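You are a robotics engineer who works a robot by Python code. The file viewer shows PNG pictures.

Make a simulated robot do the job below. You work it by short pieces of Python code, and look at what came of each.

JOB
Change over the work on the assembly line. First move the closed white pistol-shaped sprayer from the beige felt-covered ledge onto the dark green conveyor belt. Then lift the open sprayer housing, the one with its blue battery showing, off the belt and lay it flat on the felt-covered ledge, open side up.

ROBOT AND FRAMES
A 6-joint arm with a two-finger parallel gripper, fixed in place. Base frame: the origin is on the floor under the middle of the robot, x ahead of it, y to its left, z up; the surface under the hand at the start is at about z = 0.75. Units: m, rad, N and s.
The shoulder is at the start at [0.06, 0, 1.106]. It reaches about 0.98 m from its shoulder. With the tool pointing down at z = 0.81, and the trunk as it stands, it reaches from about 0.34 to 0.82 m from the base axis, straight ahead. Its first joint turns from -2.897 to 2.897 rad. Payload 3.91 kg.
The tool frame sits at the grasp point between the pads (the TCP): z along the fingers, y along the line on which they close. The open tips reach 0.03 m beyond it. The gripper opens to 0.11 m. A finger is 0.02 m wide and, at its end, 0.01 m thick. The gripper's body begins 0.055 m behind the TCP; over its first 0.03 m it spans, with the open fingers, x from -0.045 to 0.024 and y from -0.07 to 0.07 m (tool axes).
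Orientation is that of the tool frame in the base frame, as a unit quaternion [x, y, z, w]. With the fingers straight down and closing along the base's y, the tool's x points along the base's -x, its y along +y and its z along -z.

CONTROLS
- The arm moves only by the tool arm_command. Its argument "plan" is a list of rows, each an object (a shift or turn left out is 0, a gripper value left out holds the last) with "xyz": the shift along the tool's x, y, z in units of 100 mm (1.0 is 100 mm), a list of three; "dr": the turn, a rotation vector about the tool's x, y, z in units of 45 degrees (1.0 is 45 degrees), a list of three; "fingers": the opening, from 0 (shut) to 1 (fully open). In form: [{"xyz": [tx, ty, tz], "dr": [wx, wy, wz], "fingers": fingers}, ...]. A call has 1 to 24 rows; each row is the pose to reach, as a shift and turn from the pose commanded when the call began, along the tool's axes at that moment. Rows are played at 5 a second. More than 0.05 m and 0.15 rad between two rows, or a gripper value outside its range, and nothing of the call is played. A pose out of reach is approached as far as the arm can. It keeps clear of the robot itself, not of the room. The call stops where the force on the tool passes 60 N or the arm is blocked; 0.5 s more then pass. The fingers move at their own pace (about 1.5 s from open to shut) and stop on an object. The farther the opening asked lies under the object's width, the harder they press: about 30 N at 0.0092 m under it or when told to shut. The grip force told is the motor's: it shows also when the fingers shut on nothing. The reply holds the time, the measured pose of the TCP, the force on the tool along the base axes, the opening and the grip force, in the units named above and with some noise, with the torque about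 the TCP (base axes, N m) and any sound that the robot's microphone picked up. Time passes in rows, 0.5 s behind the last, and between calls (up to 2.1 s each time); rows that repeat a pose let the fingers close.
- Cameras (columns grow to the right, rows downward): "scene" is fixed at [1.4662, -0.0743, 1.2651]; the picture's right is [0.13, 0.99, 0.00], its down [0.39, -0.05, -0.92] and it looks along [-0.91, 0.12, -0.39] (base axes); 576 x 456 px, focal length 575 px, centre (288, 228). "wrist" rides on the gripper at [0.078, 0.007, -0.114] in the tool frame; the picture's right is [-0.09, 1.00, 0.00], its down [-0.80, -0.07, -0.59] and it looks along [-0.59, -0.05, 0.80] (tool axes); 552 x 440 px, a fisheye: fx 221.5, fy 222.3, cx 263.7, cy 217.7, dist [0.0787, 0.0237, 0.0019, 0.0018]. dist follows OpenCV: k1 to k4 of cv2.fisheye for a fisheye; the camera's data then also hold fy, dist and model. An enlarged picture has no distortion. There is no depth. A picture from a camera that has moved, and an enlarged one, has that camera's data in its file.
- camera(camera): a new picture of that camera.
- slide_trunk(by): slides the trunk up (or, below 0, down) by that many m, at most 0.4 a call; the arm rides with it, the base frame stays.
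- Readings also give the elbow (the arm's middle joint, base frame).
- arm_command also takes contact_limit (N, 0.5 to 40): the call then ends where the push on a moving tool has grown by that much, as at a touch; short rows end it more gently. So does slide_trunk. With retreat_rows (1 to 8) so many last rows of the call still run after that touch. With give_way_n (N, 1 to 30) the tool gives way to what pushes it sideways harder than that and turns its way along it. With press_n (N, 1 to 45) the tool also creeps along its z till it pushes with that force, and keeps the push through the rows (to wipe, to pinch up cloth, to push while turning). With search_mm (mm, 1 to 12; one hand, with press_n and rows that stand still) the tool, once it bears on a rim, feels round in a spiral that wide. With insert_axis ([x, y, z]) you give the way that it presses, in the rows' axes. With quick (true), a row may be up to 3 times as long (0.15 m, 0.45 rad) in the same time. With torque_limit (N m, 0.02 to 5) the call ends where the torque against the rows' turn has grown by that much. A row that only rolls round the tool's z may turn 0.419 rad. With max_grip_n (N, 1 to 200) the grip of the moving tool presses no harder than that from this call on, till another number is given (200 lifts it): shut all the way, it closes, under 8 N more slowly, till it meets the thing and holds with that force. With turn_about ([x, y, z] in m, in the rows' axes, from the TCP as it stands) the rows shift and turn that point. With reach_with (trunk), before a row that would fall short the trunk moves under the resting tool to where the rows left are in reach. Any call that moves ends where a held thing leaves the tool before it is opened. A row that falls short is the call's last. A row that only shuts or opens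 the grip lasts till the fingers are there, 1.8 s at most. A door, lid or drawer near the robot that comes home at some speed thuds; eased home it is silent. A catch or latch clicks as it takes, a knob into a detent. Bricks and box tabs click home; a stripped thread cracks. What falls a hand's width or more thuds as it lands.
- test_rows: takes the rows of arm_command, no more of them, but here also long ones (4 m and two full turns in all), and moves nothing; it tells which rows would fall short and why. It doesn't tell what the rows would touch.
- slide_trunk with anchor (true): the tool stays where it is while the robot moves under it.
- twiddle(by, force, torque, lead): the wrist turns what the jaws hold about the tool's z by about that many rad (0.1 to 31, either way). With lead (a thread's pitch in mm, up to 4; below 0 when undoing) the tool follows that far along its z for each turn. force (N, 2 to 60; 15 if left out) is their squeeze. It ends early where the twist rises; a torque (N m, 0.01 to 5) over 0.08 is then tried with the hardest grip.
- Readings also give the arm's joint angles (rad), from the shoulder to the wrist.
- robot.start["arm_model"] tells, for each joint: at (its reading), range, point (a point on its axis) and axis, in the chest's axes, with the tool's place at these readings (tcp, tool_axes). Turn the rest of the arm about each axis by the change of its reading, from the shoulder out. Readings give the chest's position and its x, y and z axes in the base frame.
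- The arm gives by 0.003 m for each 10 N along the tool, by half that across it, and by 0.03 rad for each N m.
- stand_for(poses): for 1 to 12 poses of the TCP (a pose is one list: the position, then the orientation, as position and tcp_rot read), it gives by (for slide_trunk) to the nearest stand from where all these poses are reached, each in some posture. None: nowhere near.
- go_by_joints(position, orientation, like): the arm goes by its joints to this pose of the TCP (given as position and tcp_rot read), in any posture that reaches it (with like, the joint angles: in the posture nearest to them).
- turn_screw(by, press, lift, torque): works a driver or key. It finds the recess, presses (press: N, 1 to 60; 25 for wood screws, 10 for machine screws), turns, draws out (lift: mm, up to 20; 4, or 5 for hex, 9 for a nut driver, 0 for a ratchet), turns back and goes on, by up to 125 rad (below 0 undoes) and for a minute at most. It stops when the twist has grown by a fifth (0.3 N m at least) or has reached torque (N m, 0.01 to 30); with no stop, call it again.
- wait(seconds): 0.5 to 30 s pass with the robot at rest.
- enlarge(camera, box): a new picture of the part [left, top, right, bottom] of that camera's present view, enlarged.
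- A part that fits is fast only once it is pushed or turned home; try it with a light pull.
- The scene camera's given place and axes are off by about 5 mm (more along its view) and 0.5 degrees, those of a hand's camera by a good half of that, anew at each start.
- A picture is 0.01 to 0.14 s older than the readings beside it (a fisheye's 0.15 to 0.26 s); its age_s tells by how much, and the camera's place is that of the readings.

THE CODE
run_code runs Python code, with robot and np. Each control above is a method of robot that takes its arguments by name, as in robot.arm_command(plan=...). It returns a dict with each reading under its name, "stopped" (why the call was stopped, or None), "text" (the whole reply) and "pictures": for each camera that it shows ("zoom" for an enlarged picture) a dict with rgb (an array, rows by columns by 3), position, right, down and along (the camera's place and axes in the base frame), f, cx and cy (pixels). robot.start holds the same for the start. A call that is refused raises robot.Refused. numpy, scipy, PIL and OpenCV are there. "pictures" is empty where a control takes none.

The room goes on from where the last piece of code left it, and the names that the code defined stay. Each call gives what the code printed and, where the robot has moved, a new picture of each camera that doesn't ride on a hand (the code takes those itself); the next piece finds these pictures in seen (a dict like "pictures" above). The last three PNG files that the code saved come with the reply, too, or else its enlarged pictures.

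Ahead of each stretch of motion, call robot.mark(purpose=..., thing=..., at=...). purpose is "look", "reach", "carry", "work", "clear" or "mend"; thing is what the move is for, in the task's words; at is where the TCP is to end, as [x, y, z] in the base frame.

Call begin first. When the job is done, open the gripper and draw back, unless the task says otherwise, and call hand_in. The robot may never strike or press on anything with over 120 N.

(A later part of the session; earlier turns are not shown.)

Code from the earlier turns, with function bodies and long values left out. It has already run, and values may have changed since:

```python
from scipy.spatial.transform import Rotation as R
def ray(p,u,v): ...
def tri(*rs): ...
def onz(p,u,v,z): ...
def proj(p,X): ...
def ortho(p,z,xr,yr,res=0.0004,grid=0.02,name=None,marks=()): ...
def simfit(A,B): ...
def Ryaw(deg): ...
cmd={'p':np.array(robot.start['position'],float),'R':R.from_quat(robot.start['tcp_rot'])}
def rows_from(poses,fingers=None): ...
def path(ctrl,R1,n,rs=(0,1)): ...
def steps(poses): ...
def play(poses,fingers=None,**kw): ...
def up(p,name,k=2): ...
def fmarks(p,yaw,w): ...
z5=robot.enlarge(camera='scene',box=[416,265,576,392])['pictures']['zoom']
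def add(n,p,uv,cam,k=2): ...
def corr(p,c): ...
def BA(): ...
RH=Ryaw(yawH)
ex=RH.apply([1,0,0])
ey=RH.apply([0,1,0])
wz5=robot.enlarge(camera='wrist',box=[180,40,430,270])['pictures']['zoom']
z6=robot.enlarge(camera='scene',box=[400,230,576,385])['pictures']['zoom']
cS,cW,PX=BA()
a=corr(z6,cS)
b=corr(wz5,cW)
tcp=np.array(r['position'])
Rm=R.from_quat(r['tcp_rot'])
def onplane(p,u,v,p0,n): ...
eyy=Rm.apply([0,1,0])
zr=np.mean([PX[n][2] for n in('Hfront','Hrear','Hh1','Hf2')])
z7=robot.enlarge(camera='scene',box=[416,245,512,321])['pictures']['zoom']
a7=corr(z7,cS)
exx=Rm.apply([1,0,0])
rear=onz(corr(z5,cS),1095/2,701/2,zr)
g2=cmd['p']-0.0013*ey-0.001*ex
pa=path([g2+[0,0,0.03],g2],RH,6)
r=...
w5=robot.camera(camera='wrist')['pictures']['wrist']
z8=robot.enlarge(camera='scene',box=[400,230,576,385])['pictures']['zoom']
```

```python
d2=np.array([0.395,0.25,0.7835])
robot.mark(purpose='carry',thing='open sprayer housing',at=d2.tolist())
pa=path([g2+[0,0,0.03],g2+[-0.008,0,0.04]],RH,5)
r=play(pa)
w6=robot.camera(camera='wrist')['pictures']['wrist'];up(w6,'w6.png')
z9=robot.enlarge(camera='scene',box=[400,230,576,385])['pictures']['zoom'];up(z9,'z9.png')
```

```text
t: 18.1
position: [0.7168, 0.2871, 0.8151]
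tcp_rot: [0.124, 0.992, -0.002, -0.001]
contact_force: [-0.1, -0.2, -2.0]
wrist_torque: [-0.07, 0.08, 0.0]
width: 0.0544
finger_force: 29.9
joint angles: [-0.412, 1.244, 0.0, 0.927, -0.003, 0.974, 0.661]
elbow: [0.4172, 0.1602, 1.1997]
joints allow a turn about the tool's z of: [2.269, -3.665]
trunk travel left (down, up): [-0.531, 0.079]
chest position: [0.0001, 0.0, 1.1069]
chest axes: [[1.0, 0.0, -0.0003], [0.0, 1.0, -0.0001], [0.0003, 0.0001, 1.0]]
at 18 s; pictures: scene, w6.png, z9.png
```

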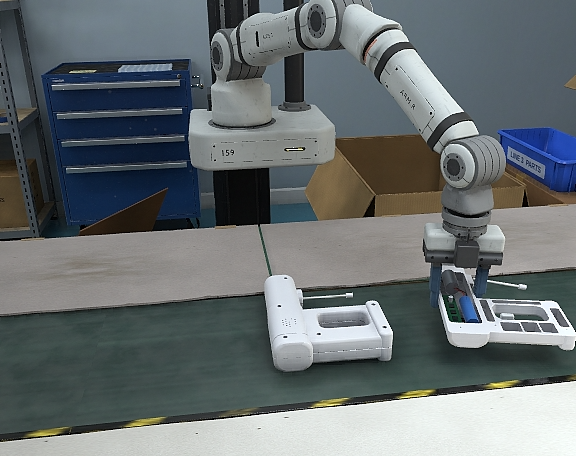

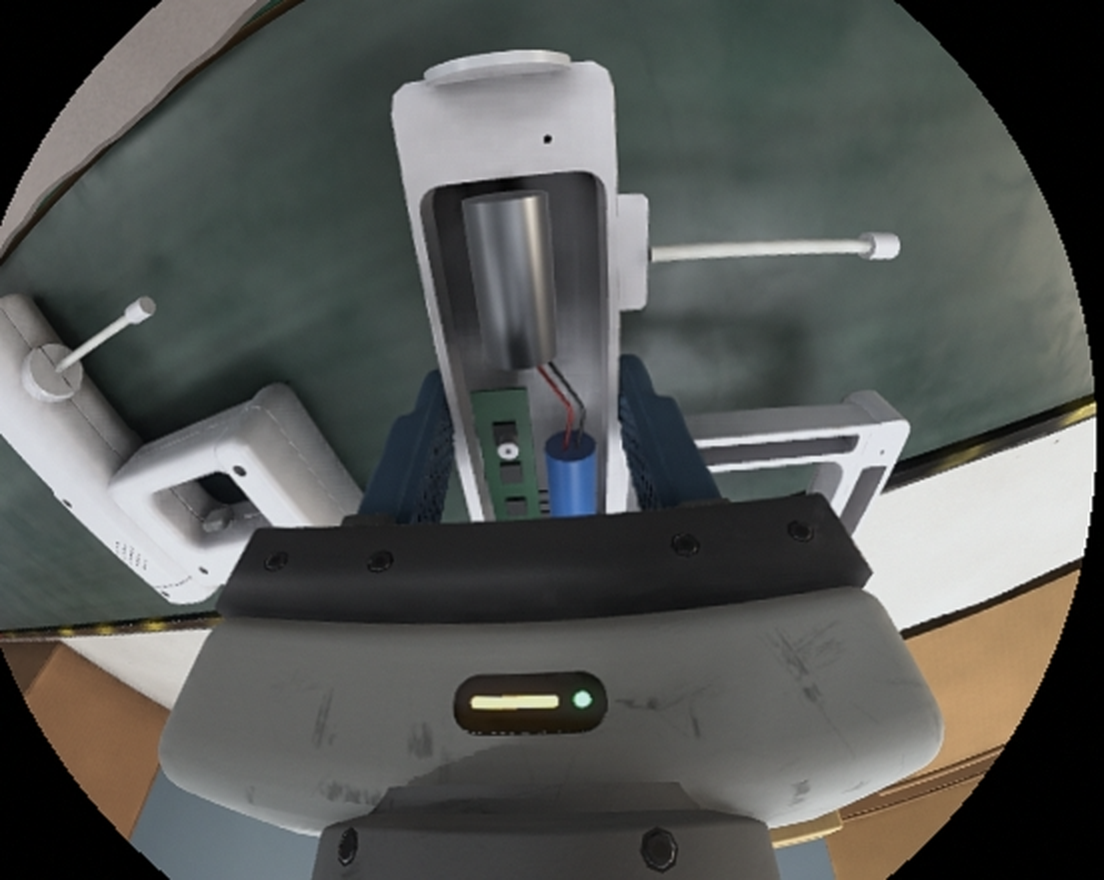

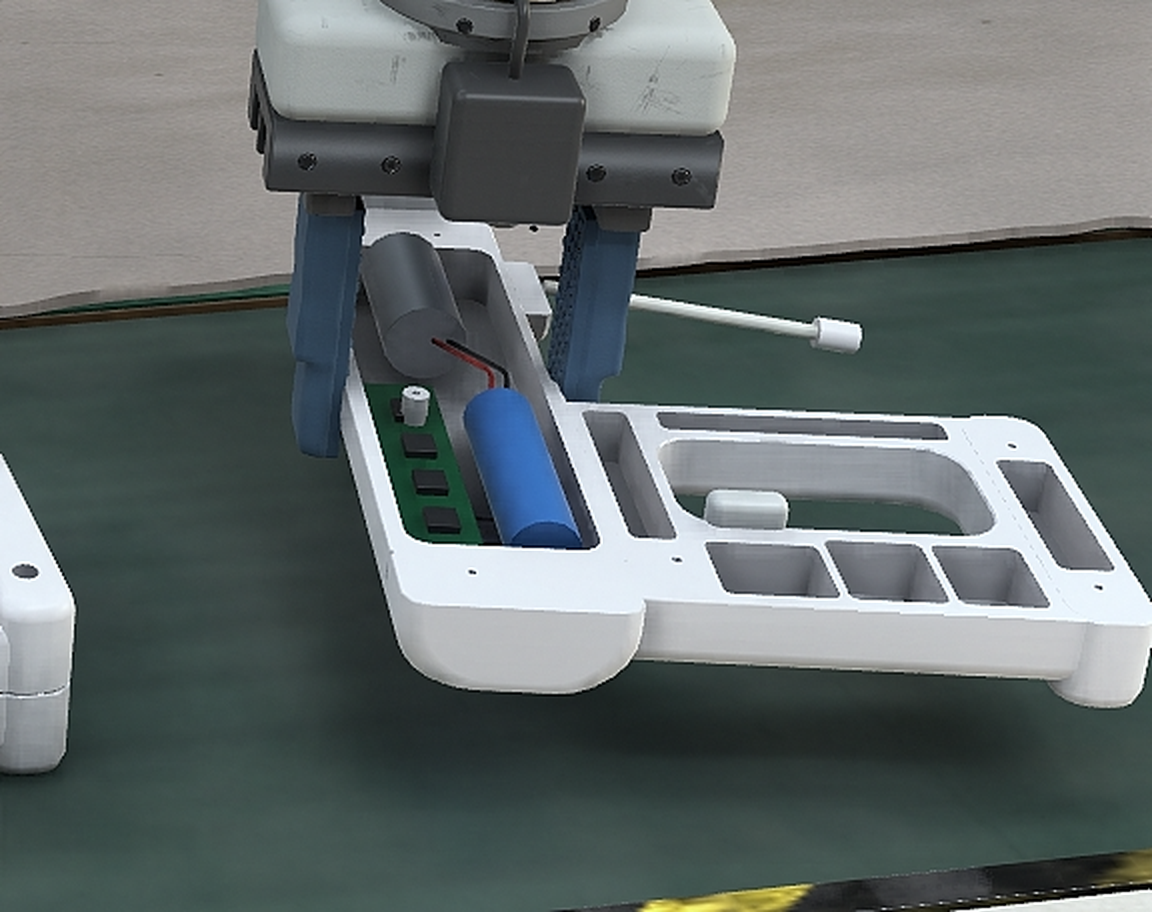

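```python
d2=np.array([0.398,0.28,0.7835])
robot.mark(purpose='carry',thing='open sprayer housing',at=d2.tolist())
pa=path([(0.62,0.287,0.825),(0.40,0.28,0.825),(0.398,0.28,0.825),(0.398,0.28,0.792)],Ryaw(0),17,rs=(0.05,0.9))
print(steps(pa))
r=play(pa)
if not r['stopped']:
    r=play([(np.array([0.398,0.28,z]),Ryaw(0)) for z in (0.789,0.7865,0.7845,0.783,0.782)],contact_limit=4)
w7=robot.camera(camera='wrist')['pictures']['wrist'];up(w7,'w7.png')
z10=robot.enlarge(camera='scene',box=[350,160,510,290])['pictures']['zoom'];up(z10,'z10.png')
```

```text
(np.float64(0.024019001865287704), 0.020768888319786474)
t: 21.8
position: [0.3978, 0.2801, 0.7928]
tcp_rot: [0.001, 1.0, 0.0, -0.001]
contact_force: [0.8, 0.4, -2.3]
wrist_torque: [-0.07, 0.07, -0.01]
width: 0.0544
finger_force: 29.7
joint angles: [-0.691, 0.824, 0.0, 2.093, 0.003, 0.227, 0.689]
elbow: [0.3063, 0.2062, 1.352]
joints allow a turn about the tool's z of: [2.269, -3.665]
trunk travel left (down, up): [-0.531, 0.079]
chest position: [0.0, 0.0001, 1.107]
chest axes: [[1.0, 0.0, -0.0002], [0.0, 1.0, -0.0002], [0.0002, 0.0002, 1.0]]
t: 23.1
position: [0.399, 0.2793, 0.7832]
tcp_rot: [0.001, 1.0, 0.0, 0.0]
contact_force: [-0.8, -0.2, -2.8]
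wrist_torque: [-0.07, 0.1, -0.03]
width: 0.0544
finger_force: 29.9
joint angles: [-0.691, 0.848, 0.0, 2.082, 0.0, 0.211, 0.693]
elbow: [0.3109, 0.2071, 1.3431]
joints allow a turn about the tool's z of: [2.269, -3.665]
trunk travel left (down, up): [-0.531, 0.079]
chest position: [0.0001, 0.0001, 1.107]
chest axes: [[1.0, 0.0, -0.0003], [0.0, 1.0, -0.0002], [0.0003, 0.0002, 1.0]]
at 23 s; pictures: scene, w7.png, z10.png
```

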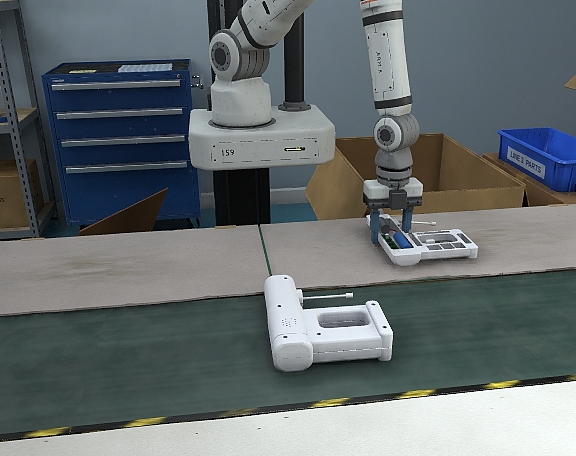

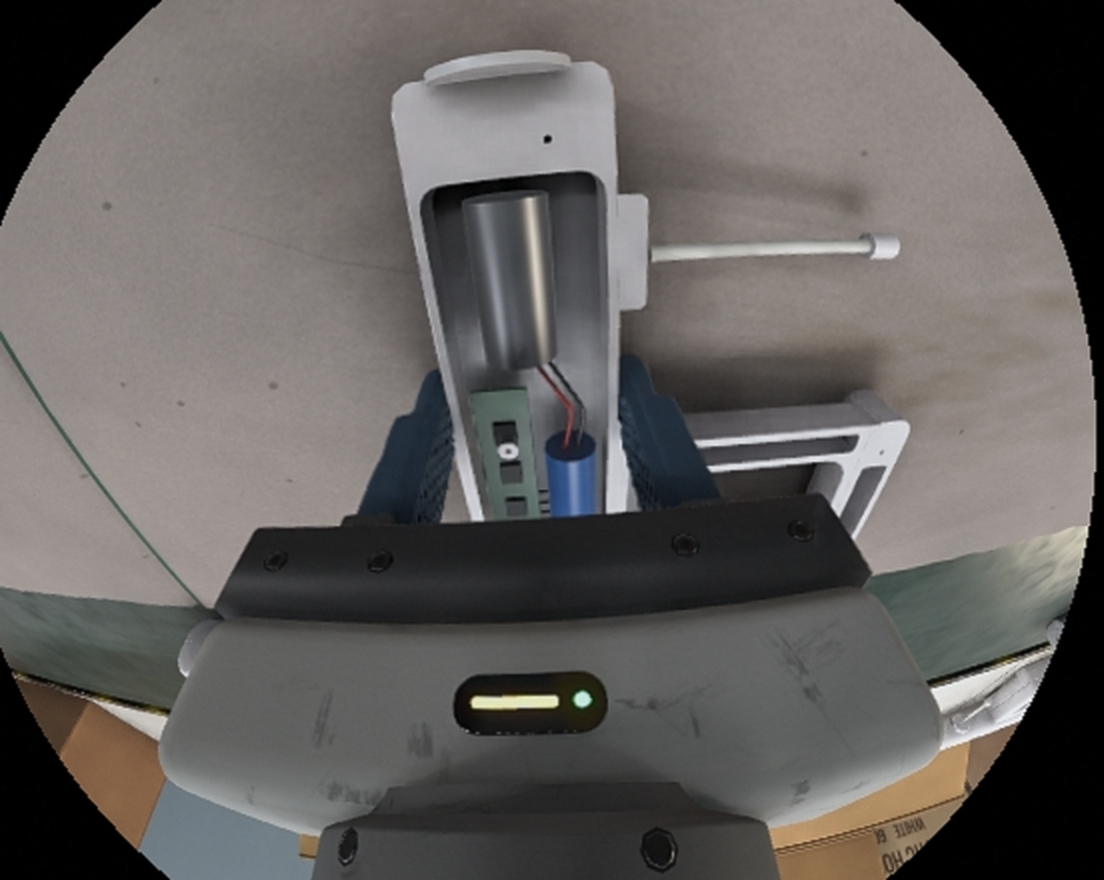

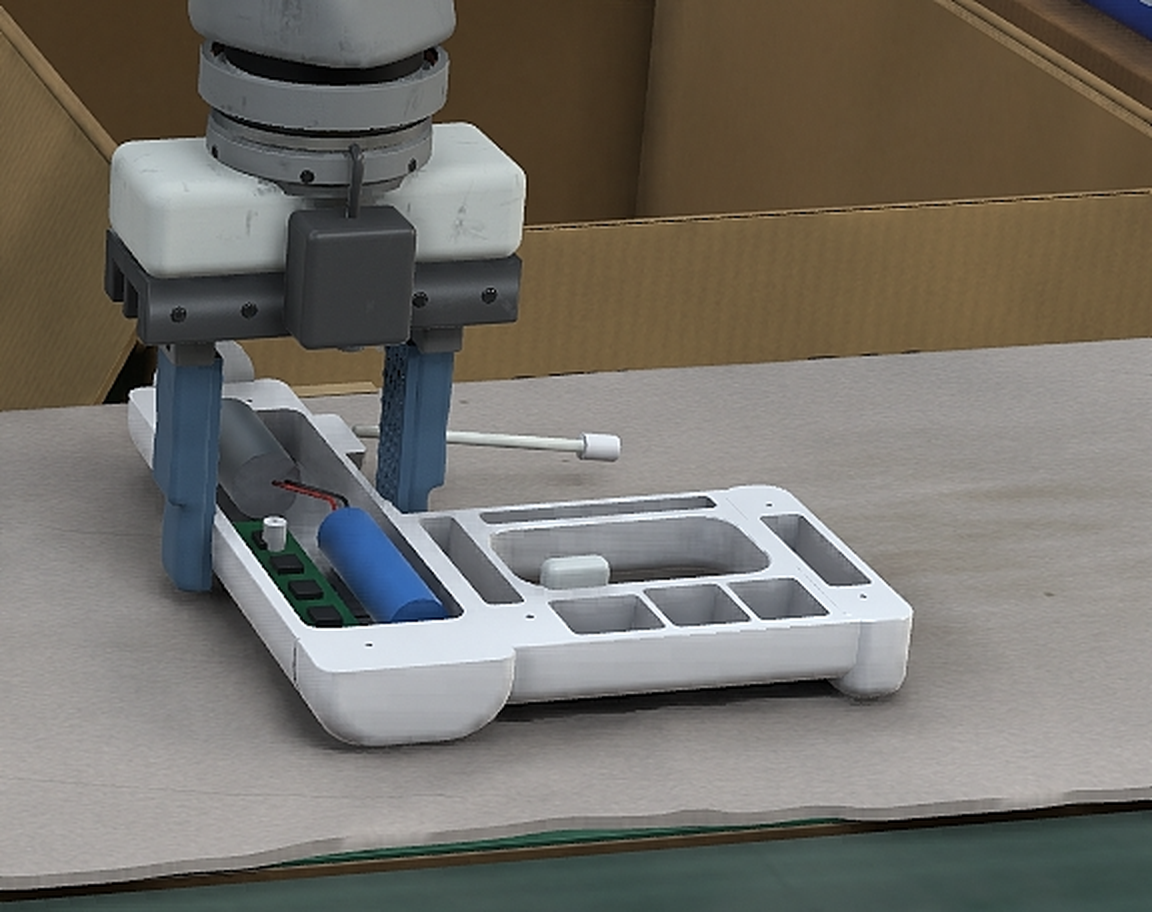

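```python
robot.mark(purpose='carry',thing='open sprayer housing',at=[0.398,0.28,0.779])
r=play([(np.array([0.398,0.28,z]),Ryaw(0)) for z in (0.781,0.78,0.779,0.778,0.777)],contact_limit=3.5)
```

```text
t: 24.1
position: [0.3988, 0.2792, 0.7833]
tcp_rot: [0.001, 1.0, 0.0, 0.0]
contact_force: [0.1, -0.5, -1.3]
wrist_torque: [-0.1, 0.01, -0.01]
width: 0.0544
finger_force: 29.9
joint angles: [-0.691, 0.848, 0.0, 2.082, 0.002, 0.211, 0.691]
elbow: [0.3109, 0.2071, 1.3431]
joints allow a turn about the tool's z of: [2.269, -3.665]
trunk travel left (down, up): [-0.531, 0.079]
chest position: [0.0, 0.0001, 1.1069]
chest axes: [[1.0, 0.0, -0.0002], [0.0, 1.0, -0.0002], [0.0002, 0.0002, 1.0]]
stopped in row 3: the force on the tool changed by as much as was asked; the commanded pose now lies on the row's line, as far along as the tool got
at 24 s; pictures: scene
```

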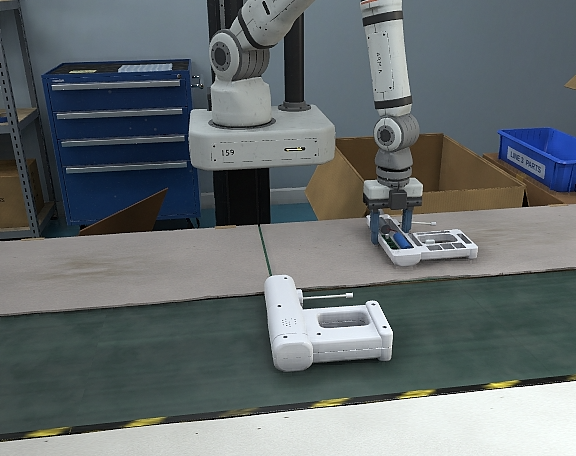

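```python
p0=cmd['p'].copy();top=p0+[0,0,0.16]
robot.mark(purpose='clear',thing='open sprayer housing',at=top.tolist())
r=play([(p0,cmd['R'])],0.76)
if r['width']>0.075:
    r=play(path([top],cmd['R'],8),[0.76,0.76,0.8,0.9,1,1,1,1])
w8=robot.camera(camera='wrist')['pictures']['wrist'];up(w8,'w8.png')
z11=robot.enlarge(camera='scene',box=[350,180,500,290])['pictures']['zoom'];up(z11,'z11.png')
z12=robot.enlarge(camera='scene',box=[230,190,510,410])['pictures']['zoom'];up(z12,'z12.png')
```

```text
t: 25.1
position: [0.399, 0.2793, 0.783]
tcp_rot: [0.001, 1.0, 0.0, 0.0]
contact_force: [-0.2, 0.2, -0.9]
mean force: [-0.06, -0.12, -0.28]
wrist_torque: [-0.03, -0.01, -0.03]
width: 0.0833
finger_force: 0.1
joint angles: [-0.691, 0.848, 0.0, 2.082, 0.002, 0.211, 0.691]
elbow: [0.3093, 0.2103, 1.3402]
joints allow a turn about the tool's z of: [2.269, -3.665]
trunk travel left (down, up): [-0.531, 0.079]
chest position: [-0.0001, 0.0, 1.107]
chest axes: [[1.0, 0.0, -0.0001], [0.0, 1.0, -0.0001], [0.0001, 0.0001, 1.0]]
t: 27.1
position: [0.3978, 0.2793, 0.9431]
tcp_rot: [0.0, 1.0, 0.002, 0.001]
contact_force: [-0.1, -0.4, 0.1]
wrist_torque: [0.0, 0.01, -0.01]
width: 0.1094
finger_force: 0.0
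joint angles: [-0.693, 0.468, 0.0, 2.131, 0.0, 0.541, 0.695]
elbow: [0.2258, 0.1361, 1.4452]
joints allow a turn about the tool's z of: [2.269, -3.665]
trunk travel left (down, up): [-0.531, 0.079]
chest position: [-0.0001, 0.0, 1.1069]
chest axes: [[1.0, 0.0, -0.0001], [0.0, 1.0, -0.0001], [0.0001, 0.0001, 1.0]]
at 27 s; pictures: scene, w8.png, z11.png, z12.png
```

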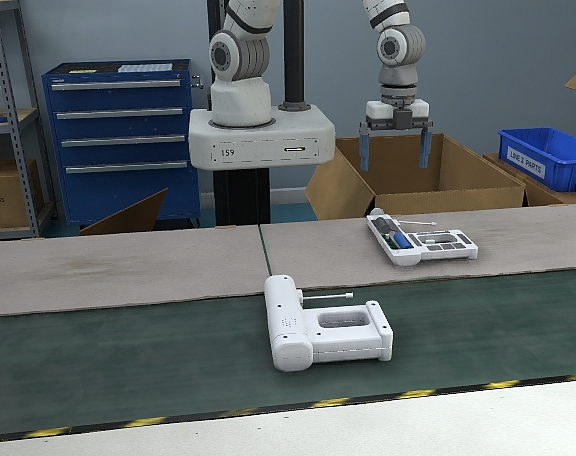

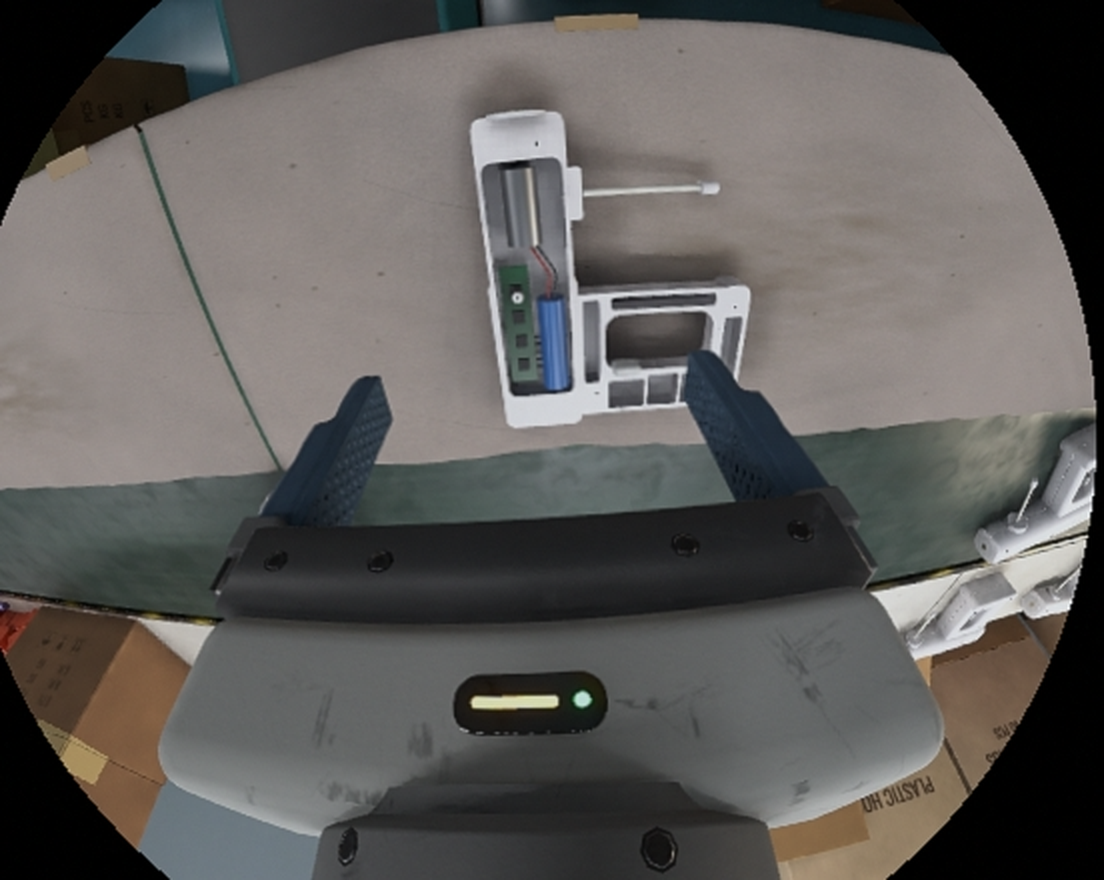

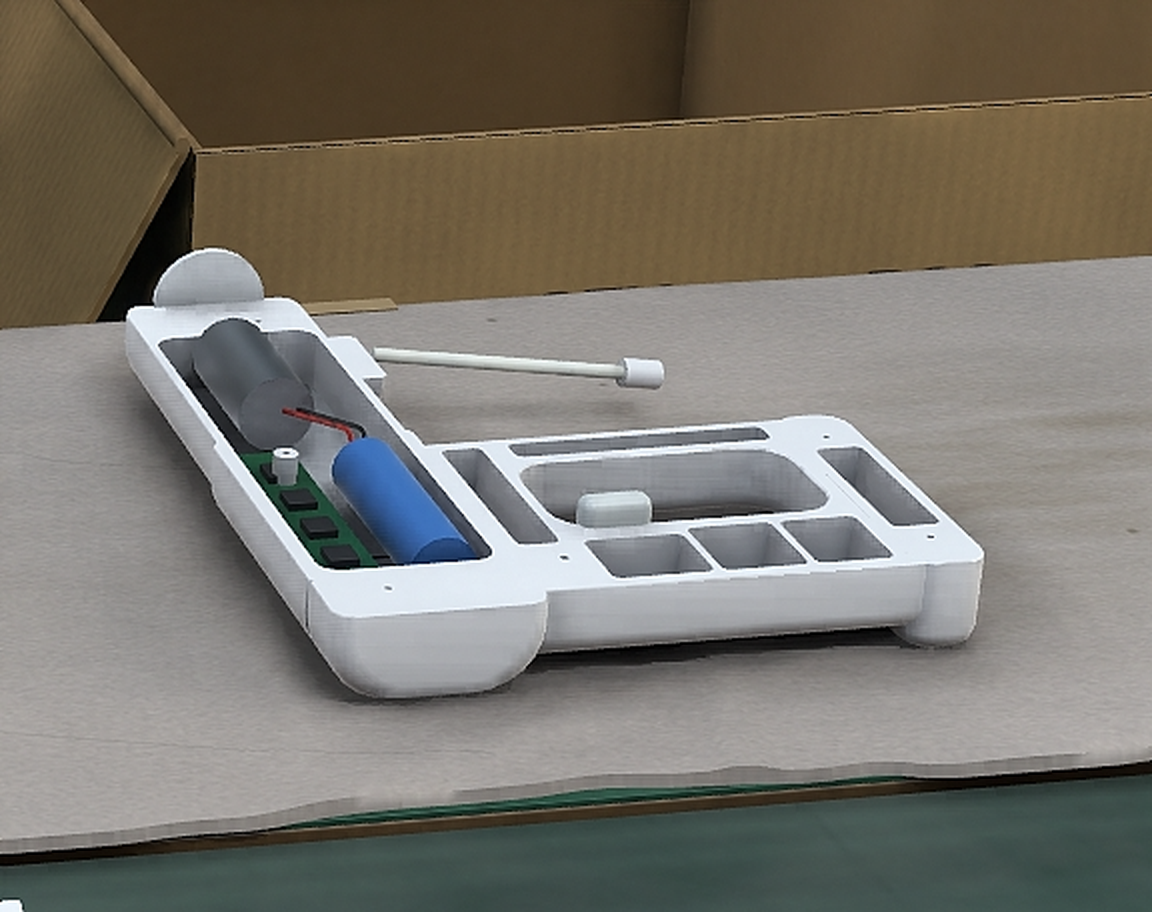

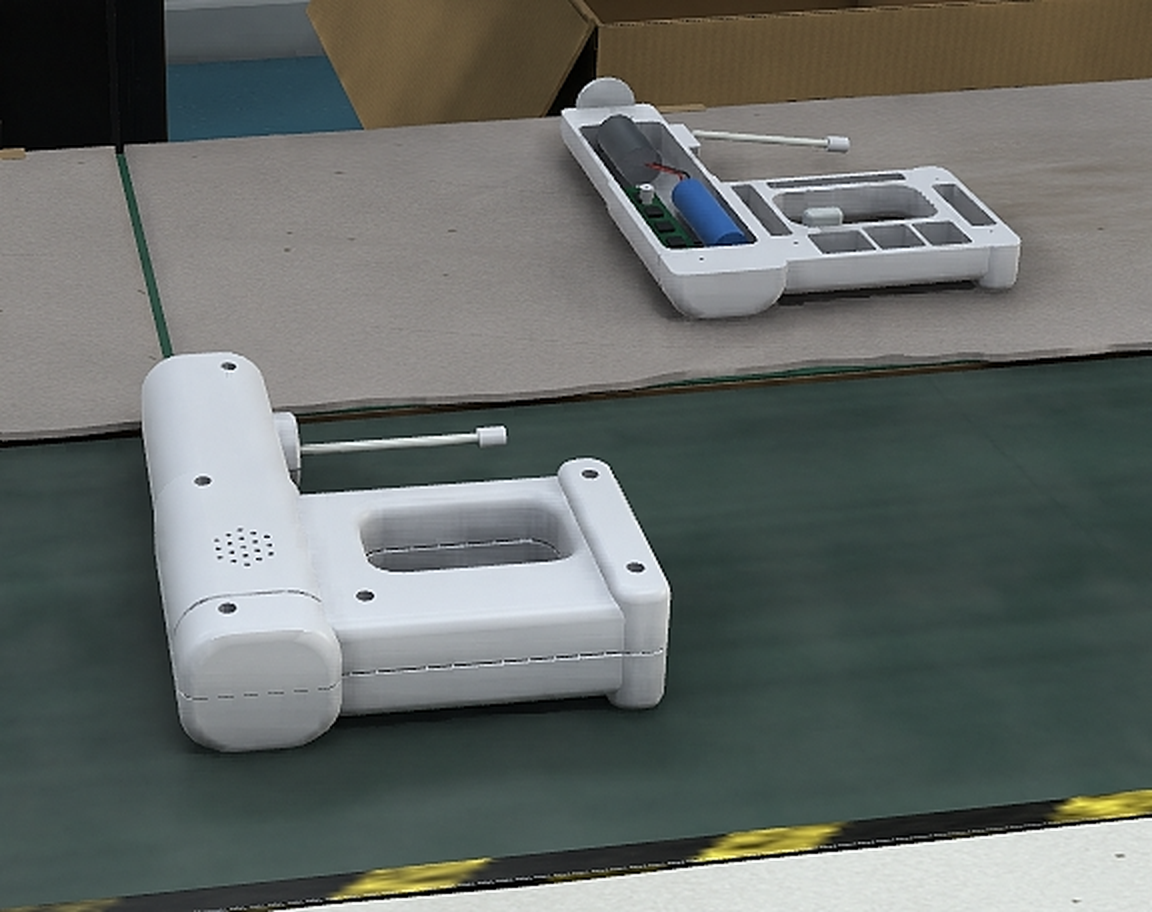

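Request:
hand_in()

```text
Handed in.
```

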